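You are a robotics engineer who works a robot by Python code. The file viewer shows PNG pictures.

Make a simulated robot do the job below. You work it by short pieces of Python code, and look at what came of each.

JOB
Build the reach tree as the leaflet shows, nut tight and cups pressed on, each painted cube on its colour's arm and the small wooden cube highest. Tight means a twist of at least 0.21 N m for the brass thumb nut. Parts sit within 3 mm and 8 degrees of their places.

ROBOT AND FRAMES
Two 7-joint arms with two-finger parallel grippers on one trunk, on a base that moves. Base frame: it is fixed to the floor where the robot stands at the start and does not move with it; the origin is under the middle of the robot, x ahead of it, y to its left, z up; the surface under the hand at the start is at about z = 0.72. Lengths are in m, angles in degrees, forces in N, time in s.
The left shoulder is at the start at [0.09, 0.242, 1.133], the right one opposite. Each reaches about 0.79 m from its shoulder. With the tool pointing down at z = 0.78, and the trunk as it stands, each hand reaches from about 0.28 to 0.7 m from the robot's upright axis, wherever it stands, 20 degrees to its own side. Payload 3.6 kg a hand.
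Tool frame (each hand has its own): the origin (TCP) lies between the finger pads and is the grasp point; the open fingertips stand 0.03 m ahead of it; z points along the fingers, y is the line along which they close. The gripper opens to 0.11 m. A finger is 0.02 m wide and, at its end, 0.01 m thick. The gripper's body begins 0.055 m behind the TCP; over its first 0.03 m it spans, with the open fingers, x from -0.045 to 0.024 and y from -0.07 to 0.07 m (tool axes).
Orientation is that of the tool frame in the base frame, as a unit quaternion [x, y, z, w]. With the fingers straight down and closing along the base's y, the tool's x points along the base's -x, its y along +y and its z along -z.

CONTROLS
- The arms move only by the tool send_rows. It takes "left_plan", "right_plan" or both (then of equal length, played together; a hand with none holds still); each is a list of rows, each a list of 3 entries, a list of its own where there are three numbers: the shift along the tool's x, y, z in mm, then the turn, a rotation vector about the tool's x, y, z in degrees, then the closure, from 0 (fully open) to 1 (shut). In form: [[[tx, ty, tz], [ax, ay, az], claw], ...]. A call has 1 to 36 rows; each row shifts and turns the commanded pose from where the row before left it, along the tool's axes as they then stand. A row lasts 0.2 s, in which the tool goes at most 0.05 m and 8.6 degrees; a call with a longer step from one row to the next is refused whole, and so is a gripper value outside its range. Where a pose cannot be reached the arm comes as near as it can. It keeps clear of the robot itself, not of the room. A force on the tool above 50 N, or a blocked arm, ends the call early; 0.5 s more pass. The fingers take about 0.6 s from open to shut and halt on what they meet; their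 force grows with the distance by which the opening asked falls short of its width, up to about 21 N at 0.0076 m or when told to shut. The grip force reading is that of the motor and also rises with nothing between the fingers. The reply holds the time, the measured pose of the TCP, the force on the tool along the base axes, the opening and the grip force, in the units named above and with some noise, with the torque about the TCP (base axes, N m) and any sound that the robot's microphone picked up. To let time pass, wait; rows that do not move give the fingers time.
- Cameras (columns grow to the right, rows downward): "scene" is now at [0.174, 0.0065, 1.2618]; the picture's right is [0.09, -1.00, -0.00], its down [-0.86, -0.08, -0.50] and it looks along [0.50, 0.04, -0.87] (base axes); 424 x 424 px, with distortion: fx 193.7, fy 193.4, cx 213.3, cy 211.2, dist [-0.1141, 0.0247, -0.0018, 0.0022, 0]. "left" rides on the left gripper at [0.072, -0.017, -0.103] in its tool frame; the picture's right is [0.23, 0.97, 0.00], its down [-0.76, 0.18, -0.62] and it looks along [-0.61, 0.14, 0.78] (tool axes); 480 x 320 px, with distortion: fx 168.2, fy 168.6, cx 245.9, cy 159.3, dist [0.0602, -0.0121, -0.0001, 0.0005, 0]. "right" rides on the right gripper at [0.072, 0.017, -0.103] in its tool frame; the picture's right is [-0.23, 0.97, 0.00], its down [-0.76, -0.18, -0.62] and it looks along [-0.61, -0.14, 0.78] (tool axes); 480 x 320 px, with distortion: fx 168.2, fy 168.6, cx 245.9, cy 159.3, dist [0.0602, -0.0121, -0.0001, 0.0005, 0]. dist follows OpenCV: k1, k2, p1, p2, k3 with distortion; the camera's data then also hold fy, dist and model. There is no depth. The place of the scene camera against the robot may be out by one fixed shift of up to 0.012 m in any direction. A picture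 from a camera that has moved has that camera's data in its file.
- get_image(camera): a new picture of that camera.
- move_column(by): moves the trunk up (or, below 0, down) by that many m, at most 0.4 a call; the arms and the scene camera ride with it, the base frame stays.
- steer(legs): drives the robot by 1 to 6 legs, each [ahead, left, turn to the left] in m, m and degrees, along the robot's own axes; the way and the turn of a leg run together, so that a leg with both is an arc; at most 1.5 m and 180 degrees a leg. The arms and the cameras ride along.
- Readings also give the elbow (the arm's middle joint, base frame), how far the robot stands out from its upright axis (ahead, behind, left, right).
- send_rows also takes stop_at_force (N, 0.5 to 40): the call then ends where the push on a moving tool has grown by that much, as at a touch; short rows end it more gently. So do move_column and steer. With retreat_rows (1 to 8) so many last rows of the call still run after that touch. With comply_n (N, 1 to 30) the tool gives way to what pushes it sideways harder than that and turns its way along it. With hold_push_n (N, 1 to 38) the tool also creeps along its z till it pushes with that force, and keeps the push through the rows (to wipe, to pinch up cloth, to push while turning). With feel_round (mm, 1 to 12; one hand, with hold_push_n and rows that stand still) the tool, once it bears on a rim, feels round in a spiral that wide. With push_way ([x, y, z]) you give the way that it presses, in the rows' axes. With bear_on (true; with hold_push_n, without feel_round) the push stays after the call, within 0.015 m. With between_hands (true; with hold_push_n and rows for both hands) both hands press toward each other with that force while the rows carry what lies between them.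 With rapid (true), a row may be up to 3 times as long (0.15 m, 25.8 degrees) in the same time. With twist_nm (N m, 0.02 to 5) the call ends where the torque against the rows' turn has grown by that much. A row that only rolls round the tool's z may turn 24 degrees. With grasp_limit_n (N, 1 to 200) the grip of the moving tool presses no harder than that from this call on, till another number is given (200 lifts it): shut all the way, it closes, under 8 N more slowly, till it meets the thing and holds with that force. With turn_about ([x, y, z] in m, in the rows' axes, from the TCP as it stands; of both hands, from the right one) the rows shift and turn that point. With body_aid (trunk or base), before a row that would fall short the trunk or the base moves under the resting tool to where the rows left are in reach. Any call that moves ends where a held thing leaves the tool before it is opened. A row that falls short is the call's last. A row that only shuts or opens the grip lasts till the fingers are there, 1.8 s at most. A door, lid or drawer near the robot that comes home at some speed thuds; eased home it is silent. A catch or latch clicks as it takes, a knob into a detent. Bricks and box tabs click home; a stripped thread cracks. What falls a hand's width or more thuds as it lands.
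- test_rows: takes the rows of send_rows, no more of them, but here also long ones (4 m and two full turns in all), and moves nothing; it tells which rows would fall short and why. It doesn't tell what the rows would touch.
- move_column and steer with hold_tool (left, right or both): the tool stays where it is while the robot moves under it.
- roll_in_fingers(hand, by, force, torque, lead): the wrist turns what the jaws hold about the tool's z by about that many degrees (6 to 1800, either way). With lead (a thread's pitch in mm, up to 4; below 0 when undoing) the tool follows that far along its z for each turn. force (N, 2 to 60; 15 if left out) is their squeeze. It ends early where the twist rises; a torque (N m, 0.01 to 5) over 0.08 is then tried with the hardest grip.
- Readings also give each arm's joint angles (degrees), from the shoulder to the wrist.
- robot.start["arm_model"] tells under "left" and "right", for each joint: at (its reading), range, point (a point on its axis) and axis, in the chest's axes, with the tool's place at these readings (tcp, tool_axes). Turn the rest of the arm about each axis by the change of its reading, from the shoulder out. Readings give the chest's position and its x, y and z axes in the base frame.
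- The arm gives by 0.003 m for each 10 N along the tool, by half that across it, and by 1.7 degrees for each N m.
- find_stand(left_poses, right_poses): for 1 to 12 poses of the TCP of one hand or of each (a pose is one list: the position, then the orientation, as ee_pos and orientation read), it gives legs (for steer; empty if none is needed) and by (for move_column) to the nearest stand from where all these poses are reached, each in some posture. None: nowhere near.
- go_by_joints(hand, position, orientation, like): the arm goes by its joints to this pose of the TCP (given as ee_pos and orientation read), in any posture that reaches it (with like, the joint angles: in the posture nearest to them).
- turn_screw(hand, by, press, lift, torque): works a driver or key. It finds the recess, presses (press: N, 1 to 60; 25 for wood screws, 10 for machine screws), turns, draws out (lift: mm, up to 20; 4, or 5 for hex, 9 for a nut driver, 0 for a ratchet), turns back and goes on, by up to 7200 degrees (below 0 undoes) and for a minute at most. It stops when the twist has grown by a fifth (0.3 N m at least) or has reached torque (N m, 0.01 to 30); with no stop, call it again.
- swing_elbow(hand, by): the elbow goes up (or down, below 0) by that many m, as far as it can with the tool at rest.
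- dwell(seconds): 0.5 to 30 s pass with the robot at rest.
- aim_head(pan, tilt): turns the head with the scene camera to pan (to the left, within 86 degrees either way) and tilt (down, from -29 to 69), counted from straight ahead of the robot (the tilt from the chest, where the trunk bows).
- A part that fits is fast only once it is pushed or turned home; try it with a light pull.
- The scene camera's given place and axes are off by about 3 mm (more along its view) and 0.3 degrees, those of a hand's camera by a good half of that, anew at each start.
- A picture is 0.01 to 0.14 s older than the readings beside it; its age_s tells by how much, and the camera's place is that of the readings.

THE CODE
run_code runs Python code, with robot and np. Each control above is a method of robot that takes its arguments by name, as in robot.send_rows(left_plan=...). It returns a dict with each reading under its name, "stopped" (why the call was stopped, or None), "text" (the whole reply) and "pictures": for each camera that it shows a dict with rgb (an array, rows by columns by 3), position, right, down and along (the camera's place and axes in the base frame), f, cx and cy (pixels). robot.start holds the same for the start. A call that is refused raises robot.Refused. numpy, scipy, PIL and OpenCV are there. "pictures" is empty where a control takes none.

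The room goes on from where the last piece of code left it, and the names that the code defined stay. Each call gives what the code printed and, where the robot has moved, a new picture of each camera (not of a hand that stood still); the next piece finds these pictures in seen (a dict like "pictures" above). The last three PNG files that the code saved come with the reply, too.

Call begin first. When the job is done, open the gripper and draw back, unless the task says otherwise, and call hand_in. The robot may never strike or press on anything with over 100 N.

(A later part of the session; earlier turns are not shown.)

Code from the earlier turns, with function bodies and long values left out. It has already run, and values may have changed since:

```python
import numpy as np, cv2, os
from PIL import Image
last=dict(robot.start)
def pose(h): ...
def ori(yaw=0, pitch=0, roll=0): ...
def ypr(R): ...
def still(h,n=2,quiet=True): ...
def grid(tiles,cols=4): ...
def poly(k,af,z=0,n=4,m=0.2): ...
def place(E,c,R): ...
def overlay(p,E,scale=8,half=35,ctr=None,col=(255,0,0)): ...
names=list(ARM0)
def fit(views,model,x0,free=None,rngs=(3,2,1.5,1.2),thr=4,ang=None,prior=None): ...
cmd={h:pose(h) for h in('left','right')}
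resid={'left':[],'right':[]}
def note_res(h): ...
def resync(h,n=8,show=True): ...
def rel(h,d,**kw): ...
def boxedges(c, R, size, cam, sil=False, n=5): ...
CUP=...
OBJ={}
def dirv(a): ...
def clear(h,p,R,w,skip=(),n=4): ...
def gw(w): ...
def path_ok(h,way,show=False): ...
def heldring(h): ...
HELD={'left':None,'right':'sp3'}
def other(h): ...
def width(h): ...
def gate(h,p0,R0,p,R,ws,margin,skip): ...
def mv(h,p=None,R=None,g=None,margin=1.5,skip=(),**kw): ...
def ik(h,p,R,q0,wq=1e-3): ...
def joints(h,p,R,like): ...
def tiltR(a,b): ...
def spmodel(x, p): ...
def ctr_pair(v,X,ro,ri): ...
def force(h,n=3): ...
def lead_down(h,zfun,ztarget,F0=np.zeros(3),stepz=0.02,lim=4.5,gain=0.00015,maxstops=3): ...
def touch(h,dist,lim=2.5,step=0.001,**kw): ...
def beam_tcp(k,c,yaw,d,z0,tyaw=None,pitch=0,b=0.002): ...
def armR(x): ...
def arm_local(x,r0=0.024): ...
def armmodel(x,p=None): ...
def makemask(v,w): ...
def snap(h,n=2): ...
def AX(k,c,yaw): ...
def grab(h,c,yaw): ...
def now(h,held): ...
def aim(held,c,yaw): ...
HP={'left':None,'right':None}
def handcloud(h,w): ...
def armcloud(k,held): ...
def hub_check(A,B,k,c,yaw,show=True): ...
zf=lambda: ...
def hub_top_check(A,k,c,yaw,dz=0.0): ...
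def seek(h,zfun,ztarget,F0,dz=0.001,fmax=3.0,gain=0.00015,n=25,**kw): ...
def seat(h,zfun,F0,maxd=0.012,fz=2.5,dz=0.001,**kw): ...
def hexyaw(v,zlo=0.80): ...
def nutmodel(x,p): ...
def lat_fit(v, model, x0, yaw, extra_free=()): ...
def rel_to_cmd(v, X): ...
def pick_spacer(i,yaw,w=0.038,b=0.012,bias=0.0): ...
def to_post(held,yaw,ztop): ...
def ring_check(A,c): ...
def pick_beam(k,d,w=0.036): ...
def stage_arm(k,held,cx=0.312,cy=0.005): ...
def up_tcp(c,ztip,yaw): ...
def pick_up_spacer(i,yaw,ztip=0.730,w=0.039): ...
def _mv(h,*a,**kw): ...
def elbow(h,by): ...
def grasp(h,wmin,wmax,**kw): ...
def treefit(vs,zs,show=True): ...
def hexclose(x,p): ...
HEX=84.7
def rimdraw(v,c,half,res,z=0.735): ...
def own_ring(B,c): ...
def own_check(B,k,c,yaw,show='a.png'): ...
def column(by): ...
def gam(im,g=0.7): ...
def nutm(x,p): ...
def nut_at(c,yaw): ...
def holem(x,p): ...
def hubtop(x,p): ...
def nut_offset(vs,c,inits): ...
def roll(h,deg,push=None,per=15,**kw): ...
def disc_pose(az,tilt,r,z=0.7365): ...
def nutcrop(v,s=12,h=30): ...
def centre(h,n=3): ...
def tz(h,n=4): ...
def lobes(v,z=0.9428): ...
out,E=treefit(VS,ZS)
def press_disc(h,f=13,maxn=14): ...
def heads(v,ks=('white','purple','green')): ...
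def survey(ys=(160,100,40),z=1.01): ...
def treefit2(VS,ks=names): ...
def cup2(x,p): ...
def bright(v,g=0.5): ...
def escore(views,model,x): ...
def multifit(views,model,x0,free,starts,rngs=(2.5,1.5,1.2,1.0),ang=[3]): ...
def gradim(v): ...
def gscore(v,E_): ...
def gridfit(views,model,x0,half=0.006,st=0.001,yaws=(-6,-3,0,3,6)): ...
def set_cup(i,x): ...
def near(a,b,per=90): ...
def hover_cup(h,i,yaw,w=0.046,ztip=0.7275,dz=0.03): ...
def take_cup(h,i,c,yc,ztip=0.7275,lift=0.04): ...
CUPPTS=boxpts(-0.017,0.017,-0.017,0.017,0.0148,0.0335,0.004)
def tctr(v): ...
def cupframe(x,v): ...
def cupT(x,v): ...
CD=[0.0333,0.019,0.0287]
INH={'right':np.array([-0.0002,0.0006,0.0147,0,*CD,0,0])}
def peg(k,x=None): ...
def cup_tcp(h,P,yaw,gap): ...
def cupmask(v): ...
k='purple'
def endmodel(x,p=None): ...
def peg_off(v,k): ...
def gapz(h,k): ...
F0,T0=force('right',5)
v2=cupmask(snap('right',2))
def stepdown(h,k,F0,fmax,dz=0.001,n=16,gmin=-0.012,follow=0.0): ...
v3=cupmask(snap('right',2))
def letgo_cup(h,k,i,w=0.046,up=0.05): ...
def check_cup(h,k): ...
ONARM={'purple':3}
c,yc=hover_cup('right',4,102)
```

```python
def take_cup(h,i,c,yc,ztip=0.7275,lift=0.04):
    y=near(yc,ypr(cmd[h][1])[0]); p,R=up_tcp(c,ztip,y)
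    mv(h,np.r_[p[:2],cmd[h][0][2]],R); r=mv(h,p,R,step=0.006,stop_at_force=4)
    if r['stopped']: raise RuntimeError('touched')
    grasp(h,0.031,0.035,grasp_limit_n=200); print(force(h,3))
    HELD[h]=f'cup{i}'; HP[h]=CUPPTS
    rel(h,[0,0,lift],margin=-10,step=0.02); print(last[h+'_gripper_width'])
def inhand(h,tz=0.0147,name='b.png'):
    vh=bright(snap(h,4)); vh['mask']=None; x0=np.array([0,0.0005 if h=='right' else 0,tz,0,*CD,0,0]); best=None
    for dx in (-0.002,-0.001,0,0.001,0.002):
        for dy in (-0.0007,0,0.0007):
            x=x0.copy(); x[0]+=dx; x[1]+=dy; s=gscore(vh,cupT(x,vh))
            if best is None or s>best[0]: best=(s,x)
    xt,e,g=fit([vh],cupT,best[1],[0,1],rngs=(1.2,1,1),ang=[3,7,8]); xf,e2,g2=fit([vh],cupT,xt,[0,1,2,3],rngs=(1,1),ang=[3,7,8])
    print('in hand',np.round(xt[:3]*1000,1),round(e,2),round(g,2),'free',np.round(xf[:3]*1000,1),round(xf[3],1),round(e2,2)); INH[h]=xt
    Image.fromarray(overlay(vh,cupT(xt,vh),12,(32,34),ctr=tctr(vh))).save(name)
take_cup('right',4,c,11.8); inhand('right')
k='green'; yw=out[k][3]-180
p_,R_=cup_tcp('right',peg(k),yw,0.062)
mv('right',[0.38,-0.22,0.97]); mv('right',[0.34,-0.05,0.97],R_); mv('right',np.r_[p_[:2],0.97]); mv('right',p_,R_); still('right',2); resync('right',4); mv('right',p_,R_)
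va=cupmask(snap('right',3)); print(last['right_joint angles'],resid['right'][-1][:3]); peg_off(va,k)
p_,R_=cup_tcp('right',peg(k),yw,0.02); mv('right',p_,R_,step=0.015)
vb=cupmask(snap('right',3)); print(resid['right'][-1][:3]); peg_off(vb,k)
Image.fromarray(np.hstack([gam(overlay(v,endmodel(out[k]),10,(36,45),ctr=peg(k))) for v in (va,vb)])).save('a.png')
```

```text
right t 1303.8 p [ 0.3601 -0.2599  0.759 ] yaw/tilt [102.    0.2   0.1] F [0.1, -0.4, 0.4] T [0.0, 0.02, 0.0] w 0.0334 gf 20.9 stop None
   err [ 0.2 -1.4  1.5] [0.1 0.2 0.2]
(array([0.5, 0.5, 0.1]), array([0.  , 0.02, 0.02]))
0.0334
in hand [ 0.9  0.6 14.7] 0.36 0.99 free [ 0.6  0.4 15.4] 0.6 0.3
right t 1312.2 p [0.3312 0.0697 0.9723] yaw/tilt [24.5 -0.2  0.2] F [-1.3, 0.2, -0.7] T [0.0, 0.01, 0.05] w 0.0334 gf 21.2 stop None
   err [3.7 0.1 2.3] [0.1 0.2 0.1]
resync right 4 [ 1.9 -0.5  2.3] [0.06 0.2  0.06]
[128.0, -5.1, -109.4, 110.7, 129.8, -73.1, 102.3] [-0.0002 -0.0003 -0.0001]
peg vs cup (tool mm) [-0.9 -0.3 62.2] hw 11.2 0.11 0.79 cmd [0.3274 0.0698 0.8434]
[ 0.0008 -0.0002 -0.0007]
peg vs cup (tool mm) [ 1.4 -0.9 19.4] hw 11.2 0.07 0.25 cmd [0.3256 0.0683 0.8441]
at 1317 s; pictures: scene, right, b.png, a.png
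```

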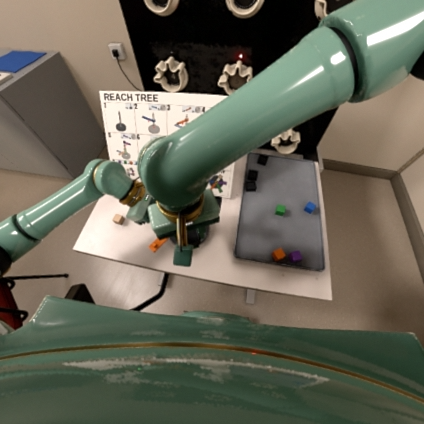

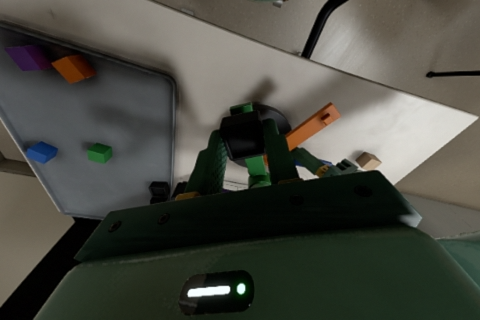

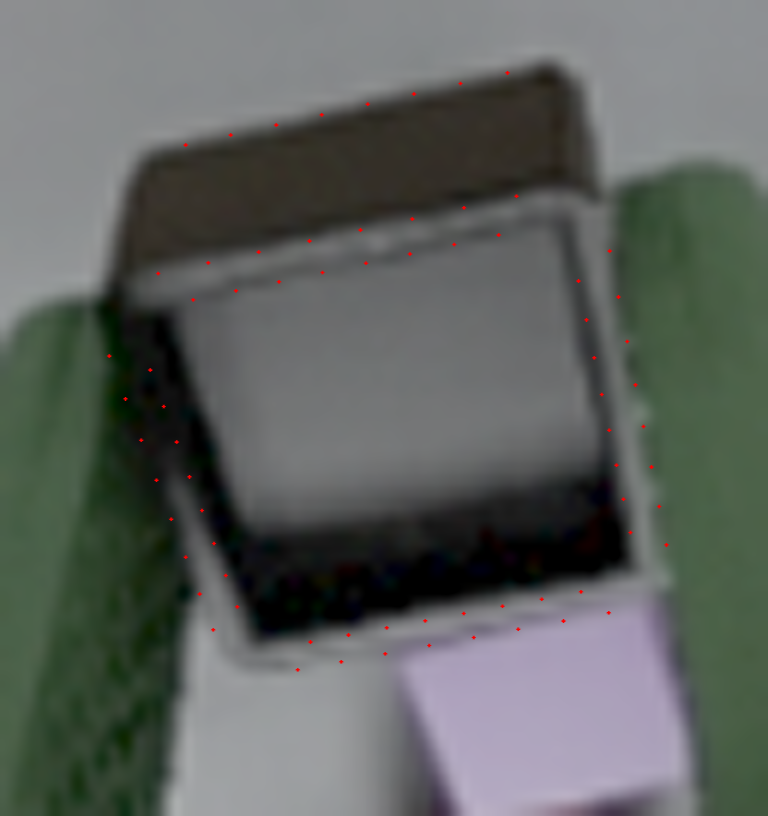

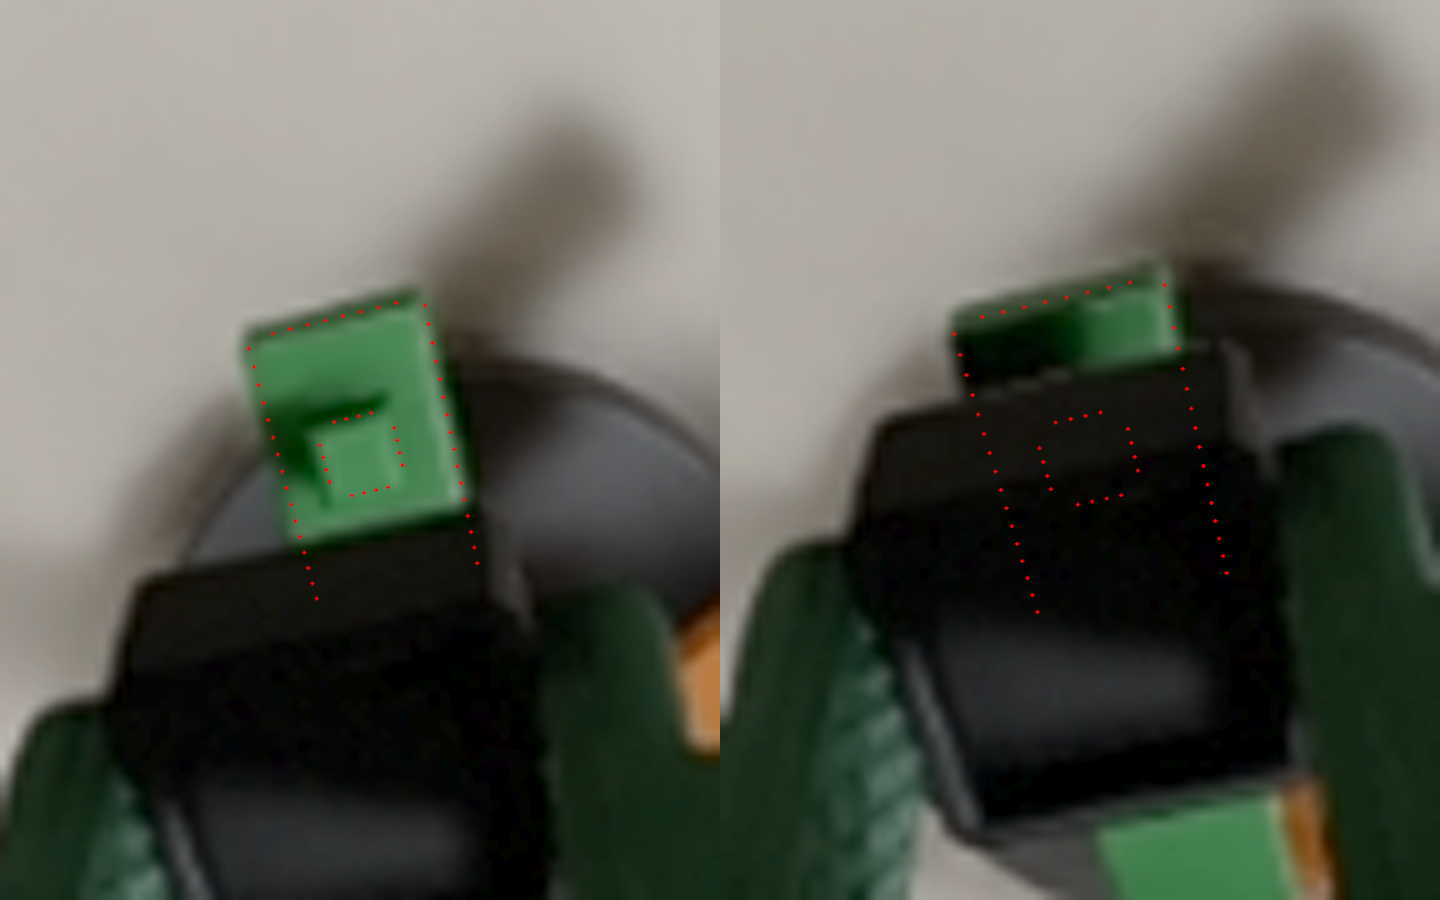

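```python
def press_cup(h,k,corr=(0,0),fmax=9):
    g0=gapz(h,k); rel(h,cmd[h][1].apply([corr[0],corr[1],0])+[0,0,0.003-g0],margin=-10,step=0.008)
    F0,T0=force(h,5); print(F0,T0)
    heard=stepdown(h,k,F0,fmax,follow=0.00012)
    return F0,heard
press_disc('left')
F0,heard=press_cup('right',k,(0,-0.0004)); print(heard,force('left',3))
```

```text
left t 1319.3 p [0.42   0.1617 0.7672] yaw/tilt [ 84.9 -38.5  -0.1] F [1.3, 0.2, 0.2] T [-0.01, -0.02, -0.02] w 0.0437 gf 0.0 stop stopped in row 9 (left hand): the force on the tool changed by as much as was asked; the commanded pose now lies on the row's line, as far along as the tool got
   err [ 0.5 -2.1  0. ] [ 0. -0.  0.]
touch True [ 0.  -0.1  0.6] [-0.02  0.01 -0.01]
left t 1322.0 p [0.4199 0.1619 0.7671] yaw/tilt [ 84.8 -38.9  -0.1] F [-2.2, 0.5, 11.2] T [-0.12, 0.07, 0.0] w 0.0438 gf 0.1 stop None
   err [ 0.4 -1.9  3.9] [-0.3 -0.  -0.1]
left t 1323.0 p [0.4199 0.1619 0.7671] yaw/tilt [ 84.8 -38.9  -0. ] F [-1.6, 0.4, 10.8] T [-0.08, 0.12, 0.06] w 0.0438 gf 0.0 stop None
   err [ 0.4 -1.9  4.8] [-0.4  0.1 -0.1]
left t 1324.0 p [0.4199 0.1619 0.7671] yaw/tilt [ 84.8 -38.9  -0. ] F [-1.5, 0.1, 13.4] T [-0.14, 0.14, 0.04] w 0.0438 gf 0.1 stop None
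   err [ 0.4 -1.9  5.8] [-0.4  0.1 -0.1]
left t 1325.0 p [0.4199 0.162  0.7671] yaw/tilt [ 84.8 -38.9  -0. ] F [-1.8, 1.3, 15.6] T [-0.15, 0.21, 0.0] w 0.0438 gf 0.1 stop None
   err [ 0.4 -1.8  6.5] [-0.4  0.1 -0.1]
press left [-1.8  0.8 15.2] [-0.17  0.13  0.  ] [0.4199 0.162  0.7671]
[-0.8 -1.4  1.3] [ 0.   -0.02  0.01]
2.0 0.8775 [-0.8  0.2 -1.5] [-0.02  0.01 -0.01] 0.0334 []
1.0 0.8758 [-0.2  0.9 -2.7] [-0.02  0.    0.  ] 0.0334 []
0.0 0.8757 [-0.7  0.8 -1.6] [ 0.    0.01 -0.04] 0.0334 []
   >> heard: snap
-1.0 0.8749 [-0.3 -1.  -0.7] [ 0.06  0.   -0.07] 0.0334 ['heard: snap']
-2.0 0.8748 [-1.1  0.7  1.4] [ 0.04 -0.01 -0.05] 0.0334 []
-3.0 0.8747 [-1.3 -0.4  4.3] [ 0.02 -0.08 -0.08] 0.0334 []
-4.0 0.8747 [ 1.3 -0.1  6.3] [ 0.05 -0.07 -0.11] 0.0334 []
-5.0 0.8746 [-0.2 -0.6  8.7] [ 0.05 -0.08 -0.13] 0.0334 []
-6.0 0.8745 [-0.2 -0.1  9.2] [ 0.06 -0.07 -0.1 ] 0.0334 []
['heard: snap'] (array([-1.4,  1.2, 15. ]), array([-0.11,  0.15,  0.02]))
at 1339 s; pictures: scene, right, left
```

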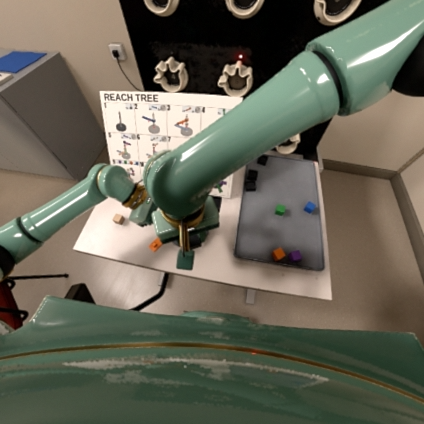

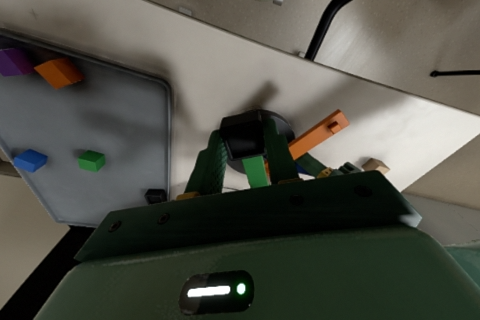

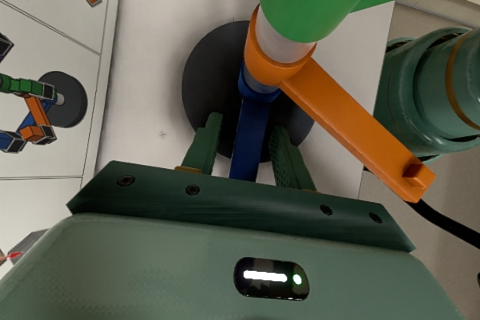

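```python
def pulltest(h,k,F0):
    F,T=force(h,3); rel(h,[0,0,max(0,(F-F0)[2]*0.0003)],margin=-20,quiet=True)
    z0=gapz(h,k); stepdown(h,k,F0,-2.7,dz=-0.001,n=7); F,T=force(h,3); ok=(F-F0)[2]<-2.0
    if ok: rel(h,[0,0,-0.001],margin=-20,quiet=True)
    print('held',ok); return ok
ok=pulltest('right',k,np.array([-0.8,-0.5,0.2]))
if ok:
    letgo_cup('right',k,4); ONARM[k]=4; v=check_cup('right',k)
```

```text
-1.7 0.8749 [-1.8 -1.5 -0.6] [ 0.05 -0.02 -0.08] 0.0334 []
   >> heard: pop
-0.7 0.8748 [-0.5 -1.4 -1. ] [-0.06 -0.02 -0.03] 0.0334 ['heard: pop']
0.3 0.8755 [ 0.3 -0.3  0.2] [ 0.01  0.01 -0.01] 0.0334 []
1.3 0.8776 [-1.2 -0.3 -0.6] [0.03 0.01 0.01] 0.0334 []
2.3 0.8776 [-0.3 -0.3 -0.3] [-0.02  0.06 -0.05] 0.0334 []
3.3 0.8789 [-0.5 -0.3  0.3] [0.04 0.   0.01] 0.0334 []
4.3 0.879 [-1.3  0.1 -0.6] [ 0.01 -0.01  0.01] 0.0334 []
held False
at 1349 s; pictures: scene, right
```

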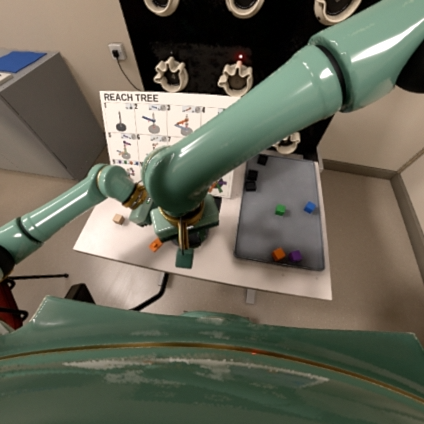

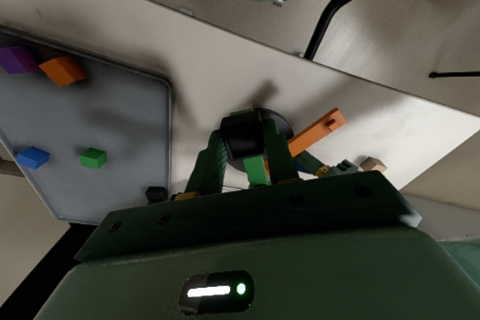

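```python
SOUNDS=[]
def upd(r):
    for k_,v_ in r.items():
        if k_ not in('pictures',): last[k_]=v_
    for l in r.get('text','').split('\n'):
        if 'heard' in l: SOUNDS.append((r.get('t'),l)); print('  ** ',r.get('t'),l)
    return r
inhand('right')
v=cupmask(snap('right',3))
Image.fromarray(gam(overlay(v,endmodel(out[k]),10,(36,45),ctr=peg(k)))).save('a.png')
F0,T0=force('right',6); print(F0,T0)
heard=stepdown('right',k,F0,9,follow=0.00012); print(heard)
```

```text
in hand [ 1.3  0.1 14.7] 0.35 0.97 free [ 0.6 -0.2 15.9] 0.7 0.33
[ 0.3 -0.7 -0.5] [-0.03 -0.01  0.03]
3.3 0.8784 [0.1 0.3 0.7] [ 0.01 -0.03  0.03] 0.0334 []
2.3 0.8766 [0.6 0.5 0.6] [ 0.    0.03 -0.01] 0.0334 []
1.3 0.8758 [-0.2  0.2  0.5] [-0.03 -0.02  0.  ] 0.0334 []
0.3 0.8763 [1.5 0.3 0.1] [-0.01  0.03 -0.01] 0.0334 []
-0.7 0.8749 [-0.5  0.8  0.6] [ 0.01  0.01 -0.02] 0.0334 []
  **  1358.6 heard: snap
   >> heard: snap
-1.7 0.8746 [-1.2  1.1  2.6] [ 0.03 -0.01  0.01] 0.0334 ['heard: snap']
-2.7 0.8745 [1.5 0.9 7.6] [ 0.05 -0.03 -0.01] 0.0334 []
-3.7 0.8744 [-0.2  0.2  8.3] [ 0.04 -0.05 -0.04] 0.0334 []
-4.7 0.8733 [ 2.2 -0.7 11.8] [ 0.07 -0.05 -0.08] 0.0334 []
['heard: snap']
at 1363 s; pictures: scene, right, b.png, a.png
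```

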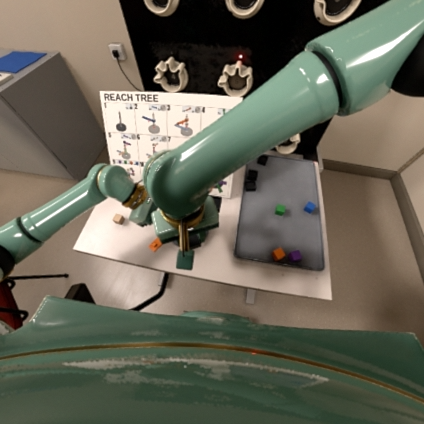

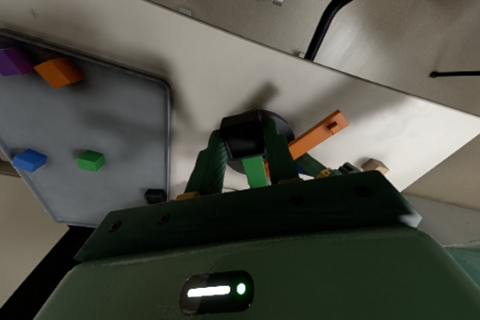

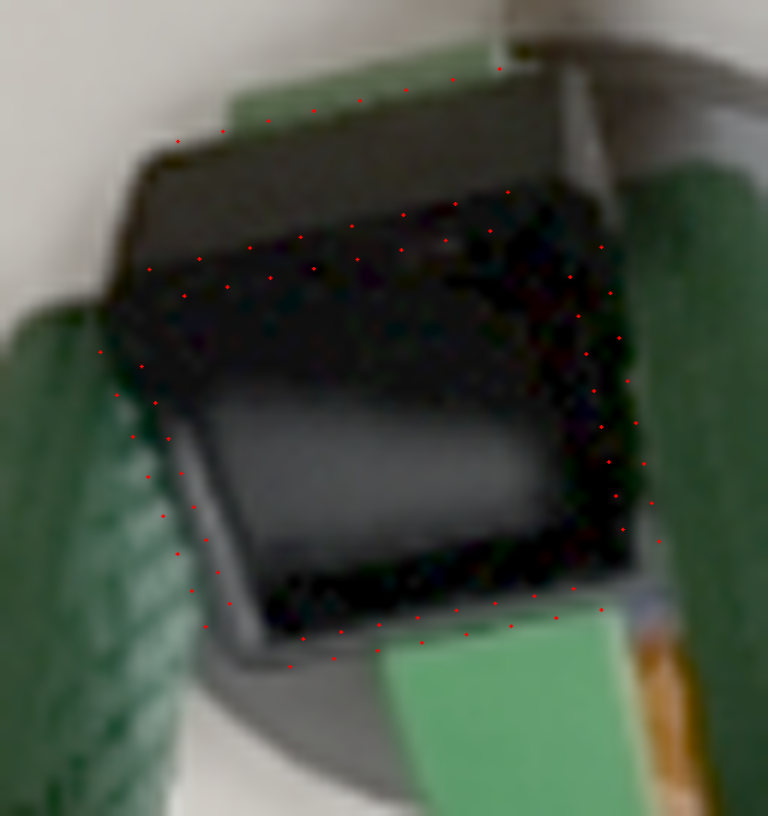

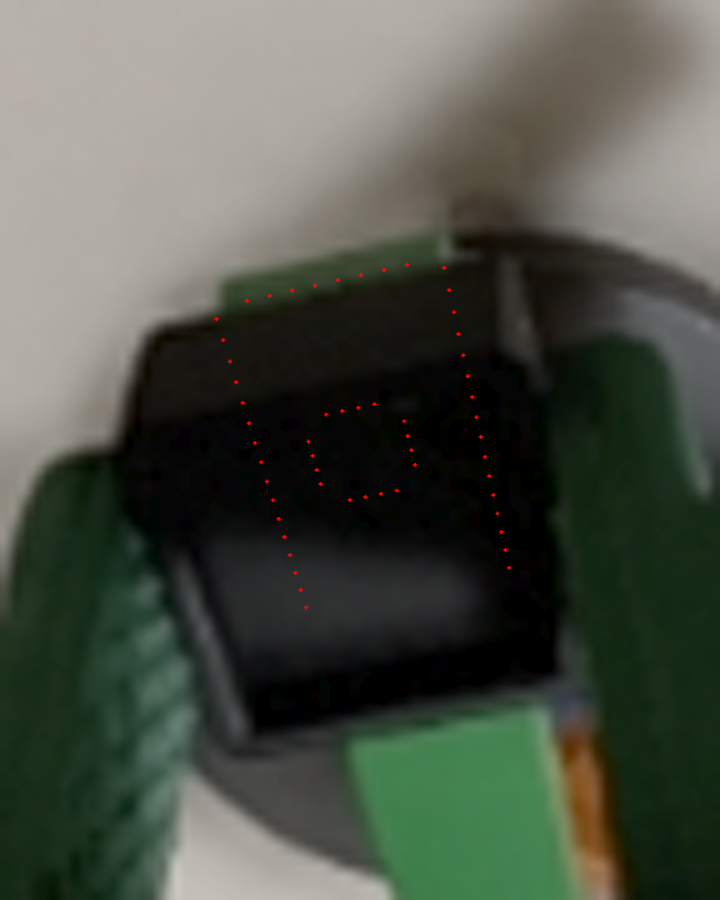

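```python
def unload(h,k,F0,to=2.5):
    for i in range(8):
        F,T=force(h,3); d=F-F0; print(round(gapz(h,k)*1000,1),np.round(d,1),end=' | ')
        if d[2]<to: break
        rel(h,[0,0,min(0.002,max(0.0004,(d[2]-to)*0.00022))],margin=-20,quiet=True)
    print()
unload('right',k,F0)
letgo_cup('right',k,4); ONARM[k]=4; v=check_cup('right',k)
rel('left',[0,0,0.02],margin=-10,skip=('disc',),step=0.005); resid['left']=resid['left'][-1:]; resync('left'); print(force('left',3),SOUNDS)
```

```text
-4.7 [-1.7 -0.6 11.1] | -2.8 [1.  0.5 6.5] | -1.9 [1.5 0.4 3.4] | -1.5 [0.3 1.1 4. ] | -1.1 [0.7 0.9 0.8] | 
cup-peg [0.6 1.4] yaw -0.3 0.22 0.84
resync left 1 [-0.3 -1.3  0.9] [ 0.03 -0.03 -0.07]
(array([ 0.1, -0.3, -0.4]), array([ 0.  , -0.01,  0.02])) [(1358.6, 'heard: snap')]
at 1373 s; pictures: scene, right, left, a.png
```

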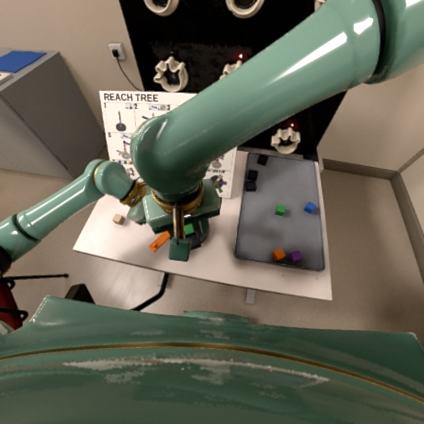

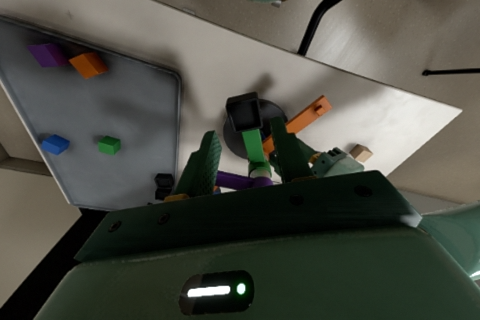

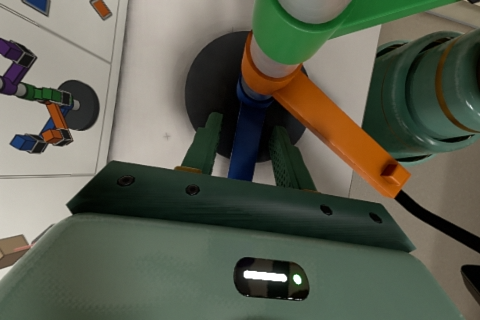

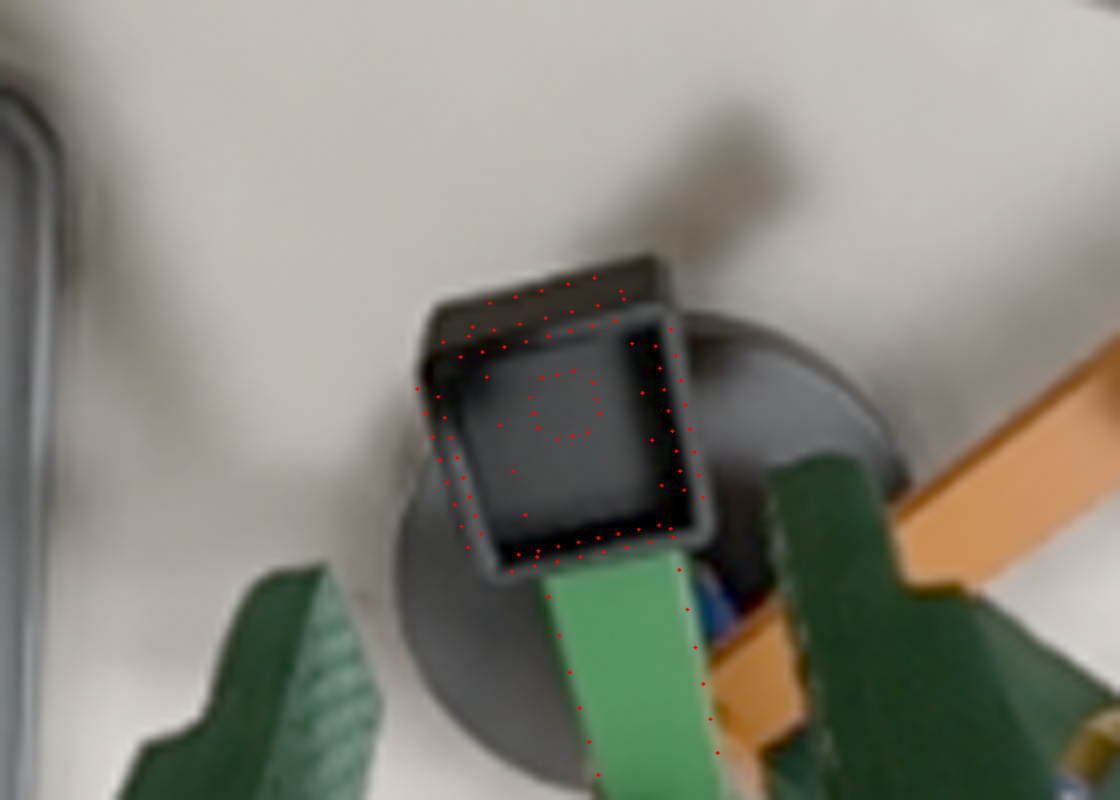

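```python
way=[(np.array([0.33,-0.04,0.97]),ori(60,0)),(np.array([0.33,-0.06,0.93]),ori(80,30)),(np.array([0.335,-0.035,0.84]),ori(85,55))]
print(path_ok('right',way,True),clear('right',*way[-1],0.06,(),3))
mv('right',np.r_[cmd['right'][0][:2],0.97],g=gw(0.06))
for p_,R_ in way: mv('right',p_,R_)
vS=snap('right',4); print(vS['position'],last['right_joint angles'])
Image.fromarray(gam(overlay(vS,np.array([[9,9,9,0,0,1.]]),12,(50,30),ctr=peg('green')))).save('a.png')
```

```text
True [(48.8, 'fing', 'purple'), (49.4, 'fing', 'cup3'), (50.5, 'fing', 'cup4')]
Traceback (most recent call last):
  File "code154", line 4, in <module>
    for p_,R_ in way: mv('right',p_,R_)
                      ~~^^^^^^^^^^^^^^^
  File "code37", line 24, in mv
    return _mv(h,p,R,g,**kw)
  File "code79", line 5, in _mv
    r=__mv(h,*a,**kw)
  File "code44", line 8, in _mv
    if 'every row' not in t['text']: raise RuntimeError(t['text'])
                                     ^^^^^^^^^^^^^^^^^^^^^^^^^^^^^
RuntimeError: right hand would fall short: row 5 (row 5: joint 4 at its end (1 is at the shoulder); short by 0.003 m and 2.0 degrees; the last pose is in reach with the trunk moved by 0.05 m; with body_aid the robot looks for a place from which the rows are in reach)
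at 1376 s; pictures: scene, right
```

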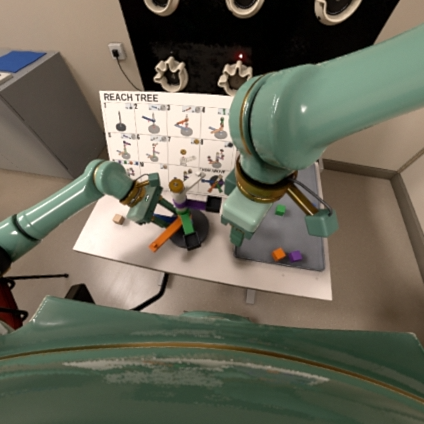

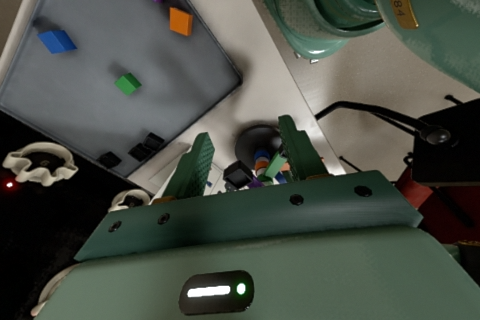

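```python
for p_,y,pt in (([0.355,-0.025,0.845],100,52),([0.37,-0.04,0.845],108,52),([0.35,-0.02,0.84],100,45)):
    print(path_ok('right',[(np.array(p_),ori(y,pt))],True),clear('right',p_,ori(y,pt),0.06,(),2))
mv('right',[0.36,-0.04,0.86],ori(100,48)); mv('right',[0.355,-0.025,0.845],ori(100,52))
vS=snap('right',4); print(vS['position'],last['right_joint angles'])
Image.fromarray(gam(overlay(vS,np.array([[9,9,9,0,0,1.]]),12,(50,30),ctr=peg('green')))).save('a.png')
```

```text
True [(29.0, 'fing', 'purple'), (30.4, 'fing', 'cup3')]
True [(35.0, 'fing', 'purple'), (35.4, 'fing', 'cup3')]
True [(30.1, 'fing', 'purple'), (30.8, 'fing', 'cup3')]
[ 0.358  -0.1524  0.8484] [74.4, 46.0, -93.0, 122.6, 101.1, -41.0, -27.0]
at 1380 s; pictures: scene, right, a.png
```

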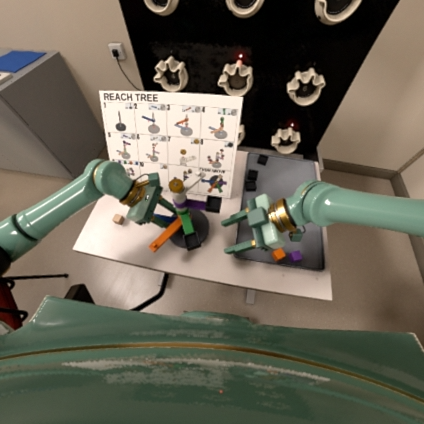

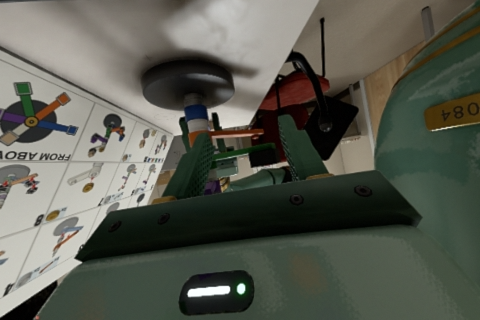

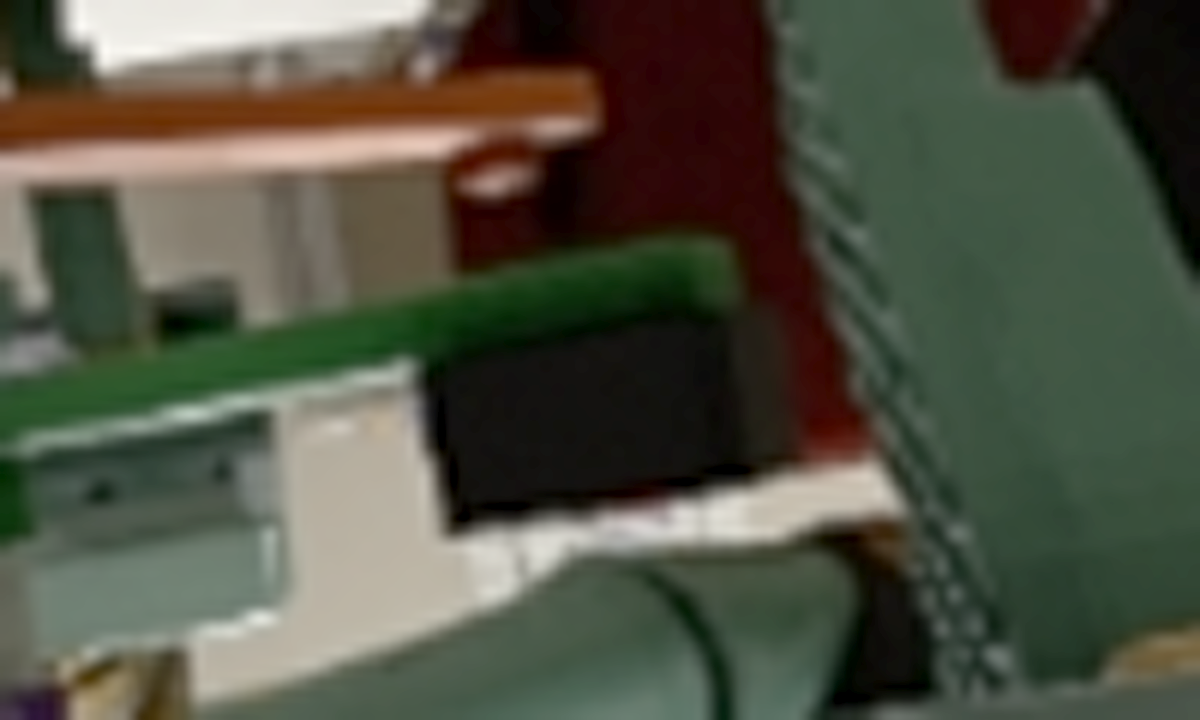

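```python
def cupon(k,v,dz=0):
    P=peg(k); return boxedges(np.r_[P[:2],P[2]-0.0062+0.019+dz],out[k][3],(0.0333,0.0333,0.019),v['position'])
a=gam(overlay(vS,np.vstack([endmodel(out['green']),cupon('green',vS),endmodel(out['orange'])]),12,(50,30),ctr=peg('green')))
mv('right',[0.375,-0.05,0.875],ori(80,50))
vS2=snap('right',4); print(vS2['position'])
b=gam(overlay(vS2,np.vstack([endmodel(out['purple']),cupon('purple',vS2),endmodel(out['white'])]),12,(50,30),ctr=peg('purple')))
Image.fromarray(np.vstack([a[::-1,::-1],b[::-1,::-1]])).save('a.png')
```

```text
[ 0.3344 -0.1702  0.8825]
at 1382 s; pictures: scene, right, a.png
```

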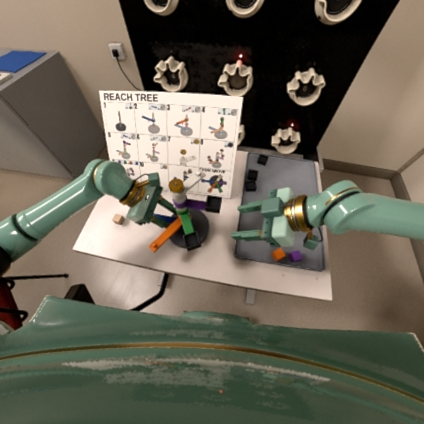

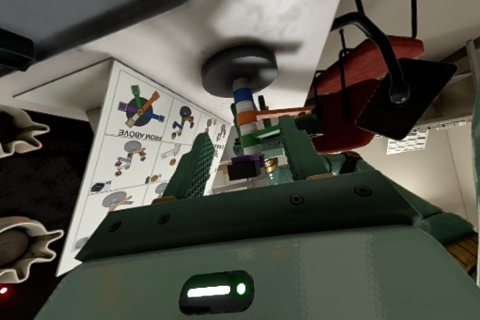

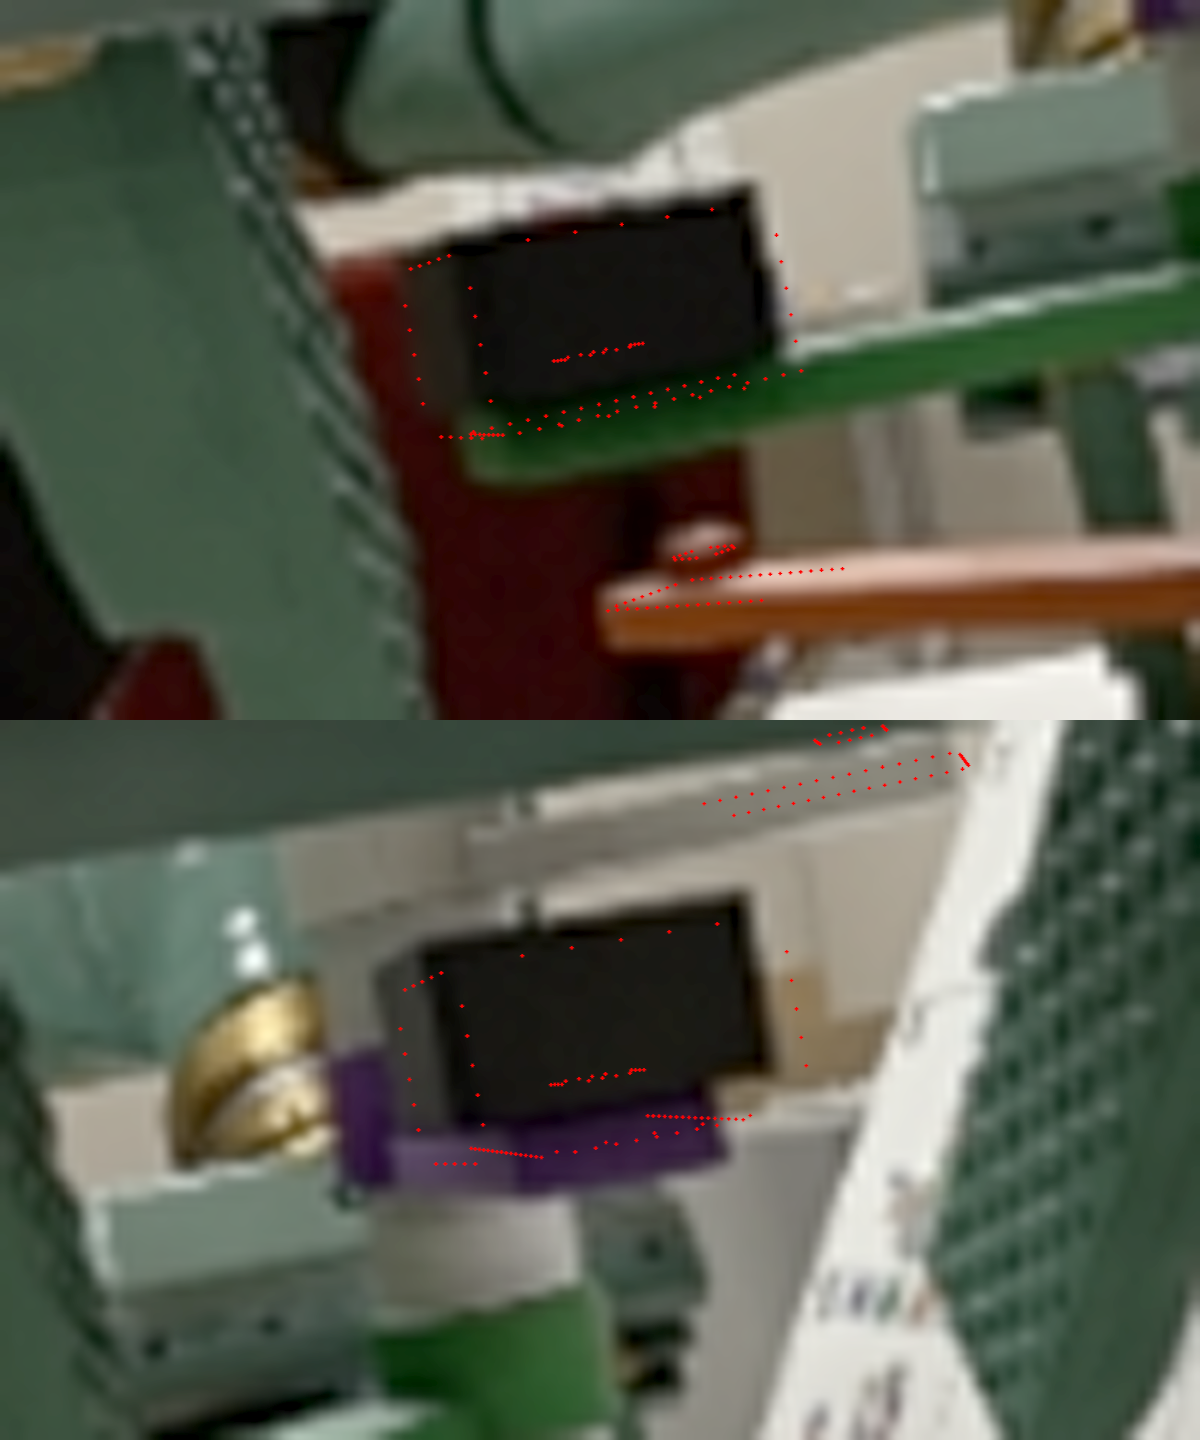

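```python
for k_ in names: out[k_][5]=0.3
out['white'][2]=0.927
CD=[0.0333,0.0185,0.0287]
for k_,i in ONARM.items():
    P=peg(k_); OBJ[f'cup{i}']=[('b',P[:2],out[k_][3],0.017,0.017,P[2]-0.006,P[2]+0.0135)]
mv('right',[0.38,-0.10,0.90],ori(85,35)); mv('right',[0.42,-0.12,0.98],ori(85,0))
p,R=disc_pose(HEX,38,0.036)
mv('left',p+dirv(HEX)*0.04+[0,0,0.06],R,step=0.02); mv('left',p+dirv(HEX)*0.13+[0,0,0.15],R); mv('left',[0.40,0.42,0.98],ori(HEX,-15))
print(last['left_joint angles'],last['right_joint angles'])
for k_ in ('white','orange','blue'):
    for dy in (180,90,0,-90):
        y=out[k_][3]-dy; y=near(y,120,360); p_,R_=cup_tcp('right',peg(k_),y,0.07); p2,_=cup_tcp('right',peg(k_),y,-0.008)
        print(k_,round(y),path_ok('right',[(np.array([0.38,0.0,1.03]),R_),(np.r_[p_[:2],1.0],R_),(p_,R_),(p2,R_)],True),clear('right',p2,R_,0.046,(k_,),2))
```

```text
[54.6, 87.5, -34.5, 111.1, -112.2, 114.9, -108.9] [120.3, 35.2, -102.3, 120.3, 131.9, -97.7, 27.4]
white 145 True [(24.2, 'fing', 'cup3'), (40.9, 'fing', 'nut')]
white 235 True [(5.4, 'fing', 'nut'), (17.8, 'fing', 'post')]
white -35 True [(24.9, 'fing', 'cup3'), (43.3, 'fing', 'nut')]
white 55 True [(5.6, 'fing', 'nut'), (17.9, 'fing', 'post')]
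orange -35 True [(32.8, 'body', 'cup4'), (40.1, 'fing', 'cup4')]
orange 55 True [(22.9, 'body', 'purple'), (22.9, 'body', 'white')]
orange 145 True [(-1.7, 'cam', 'nut'), (6.6, 'cam', 'white')]
orange 235 True [(23.1, 'body', 'purple'), (23.1, 'body', 'white')]
    24 right hand would fall short: row 18, 19, 20, 21, 22, 23, 24 (row 18: joint 2 at its end (1 is at the shoulder); short by 0.04 m and 0.0 degrees; no clear posture reaches the last pose from here; it does with the base 0.071 m ahead and 0.071 to the left; it doe
blue 264 False [(43.2, 'fing', 'table'), (57.6, 'fing', 'disc')]
    19 right hand would fall short: row 13, 14, 15, 16, 17, 18, 19 (row 13: joint 2 at its end (1 is at the shoulder); short by 0.042 m and 0.0 degrees; no clear posture reaches the last pose from here; it does with the base 0.071 m ahead and 0.071 to the left; it do
blue -6 False [(37.9, 'body', 'green'), (37.9, 'body', 'purple')]
    17 right hand would fall short: row 10, 11, 17 (row 10: joint 2 at its end (1 is at the shoulder); short by 0.009 m and 0.0 degrees; no clear posture reaches the last pose from here; it does with the base 0.071 m ahead and 0.071 to the left; it does with the tool
blue 84 False [(10.4, 'cam', 'white'), (12.6, 'cam', 'sp1')]
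    18 right hand would fall short: row 12, 13, 14, 15, 16, 17, 18 (row 12: joint 2 at its end (1 is at the shoulder); short by 0.042 m and 0.0 degrees; no clear posture reaches the last pose from here; it does with the base 0.071 m ahead and 0.071 to the left; it do
blue 174 False [(38.1, 'body', 'green'), (38.1, 'body', 'purple')]
at 1389 s; pictures: scene, right, left
```

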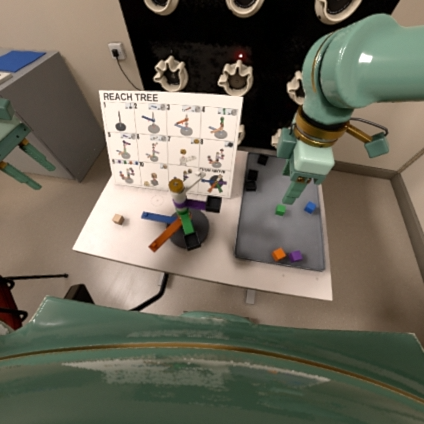

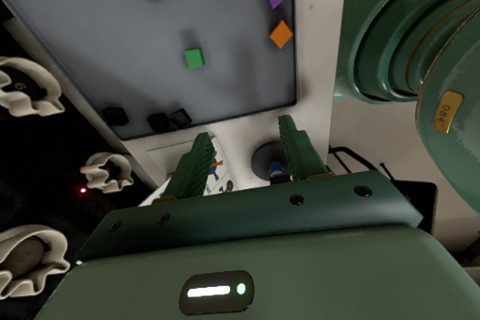

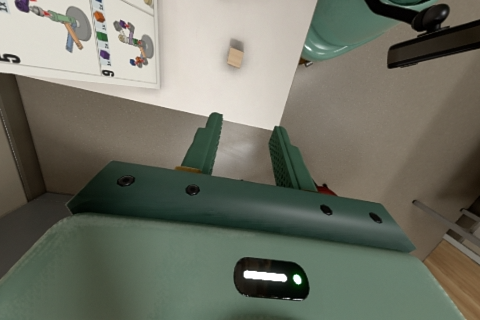

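```python
print(OBJ['wall'])
VC=[]
for c_,y,pt in (([0.57,-0.12,0.83],90,0),([0.60,-0.15,0.83],45,10),([0.66,-0.15,0.83],10,22),([0.68,-0.15,0.83],60,15)):
    ok=path_ok('right',[(np.array(c_),ori(y,pt))],True); print(ok,clear('right',c_,ori(y,pt),0.11,(),2))
    if not ok: continue
    if not VC: mv('right',[0.52,-0.15,0.90],ori(90,0),g=0.0)
    mv('right',c_,ori(y,pt)); VC.append(bright(snap('right',3))); print(last['right_joint angles'])
Image.fromarray(grid([v['rgb'] for v in VC],2)).resize((1440,480*((len(VC)+1)//2))).save('a.png')
```

```text
[('b', array([0.9, 0. ]), 0, 0.1, 1, 0, 2)]
True [(56.6, 'body', 'leaflet'), (57.6, 'fing', 'cup1')]
[95.4, 22.9, -100.1, 78.9, 113.5, -91.3, -6.0]
True [(58.4, 'fing', 'cup2'), (72.5, 'fing', 'cup1')]
[95.3, 29.1, -101.1, 78.8, 107.9, -76.8, 27.3]
True [(49.1, 'fing', 'leaflet'), (55.6, 'body', 'leaflet')]
[94.9, 25.3, -102.8, 73.0, 90.4, -66.6, 63.8]
True [(48.7, 'fing', 'wall'), (52.8, 'body', 'wall')]
[89.3, 16.8, -88.2, 45.4, 113.9, -80.0, -10.7]
at 1401 s; pictures: scene, right, a.png
```

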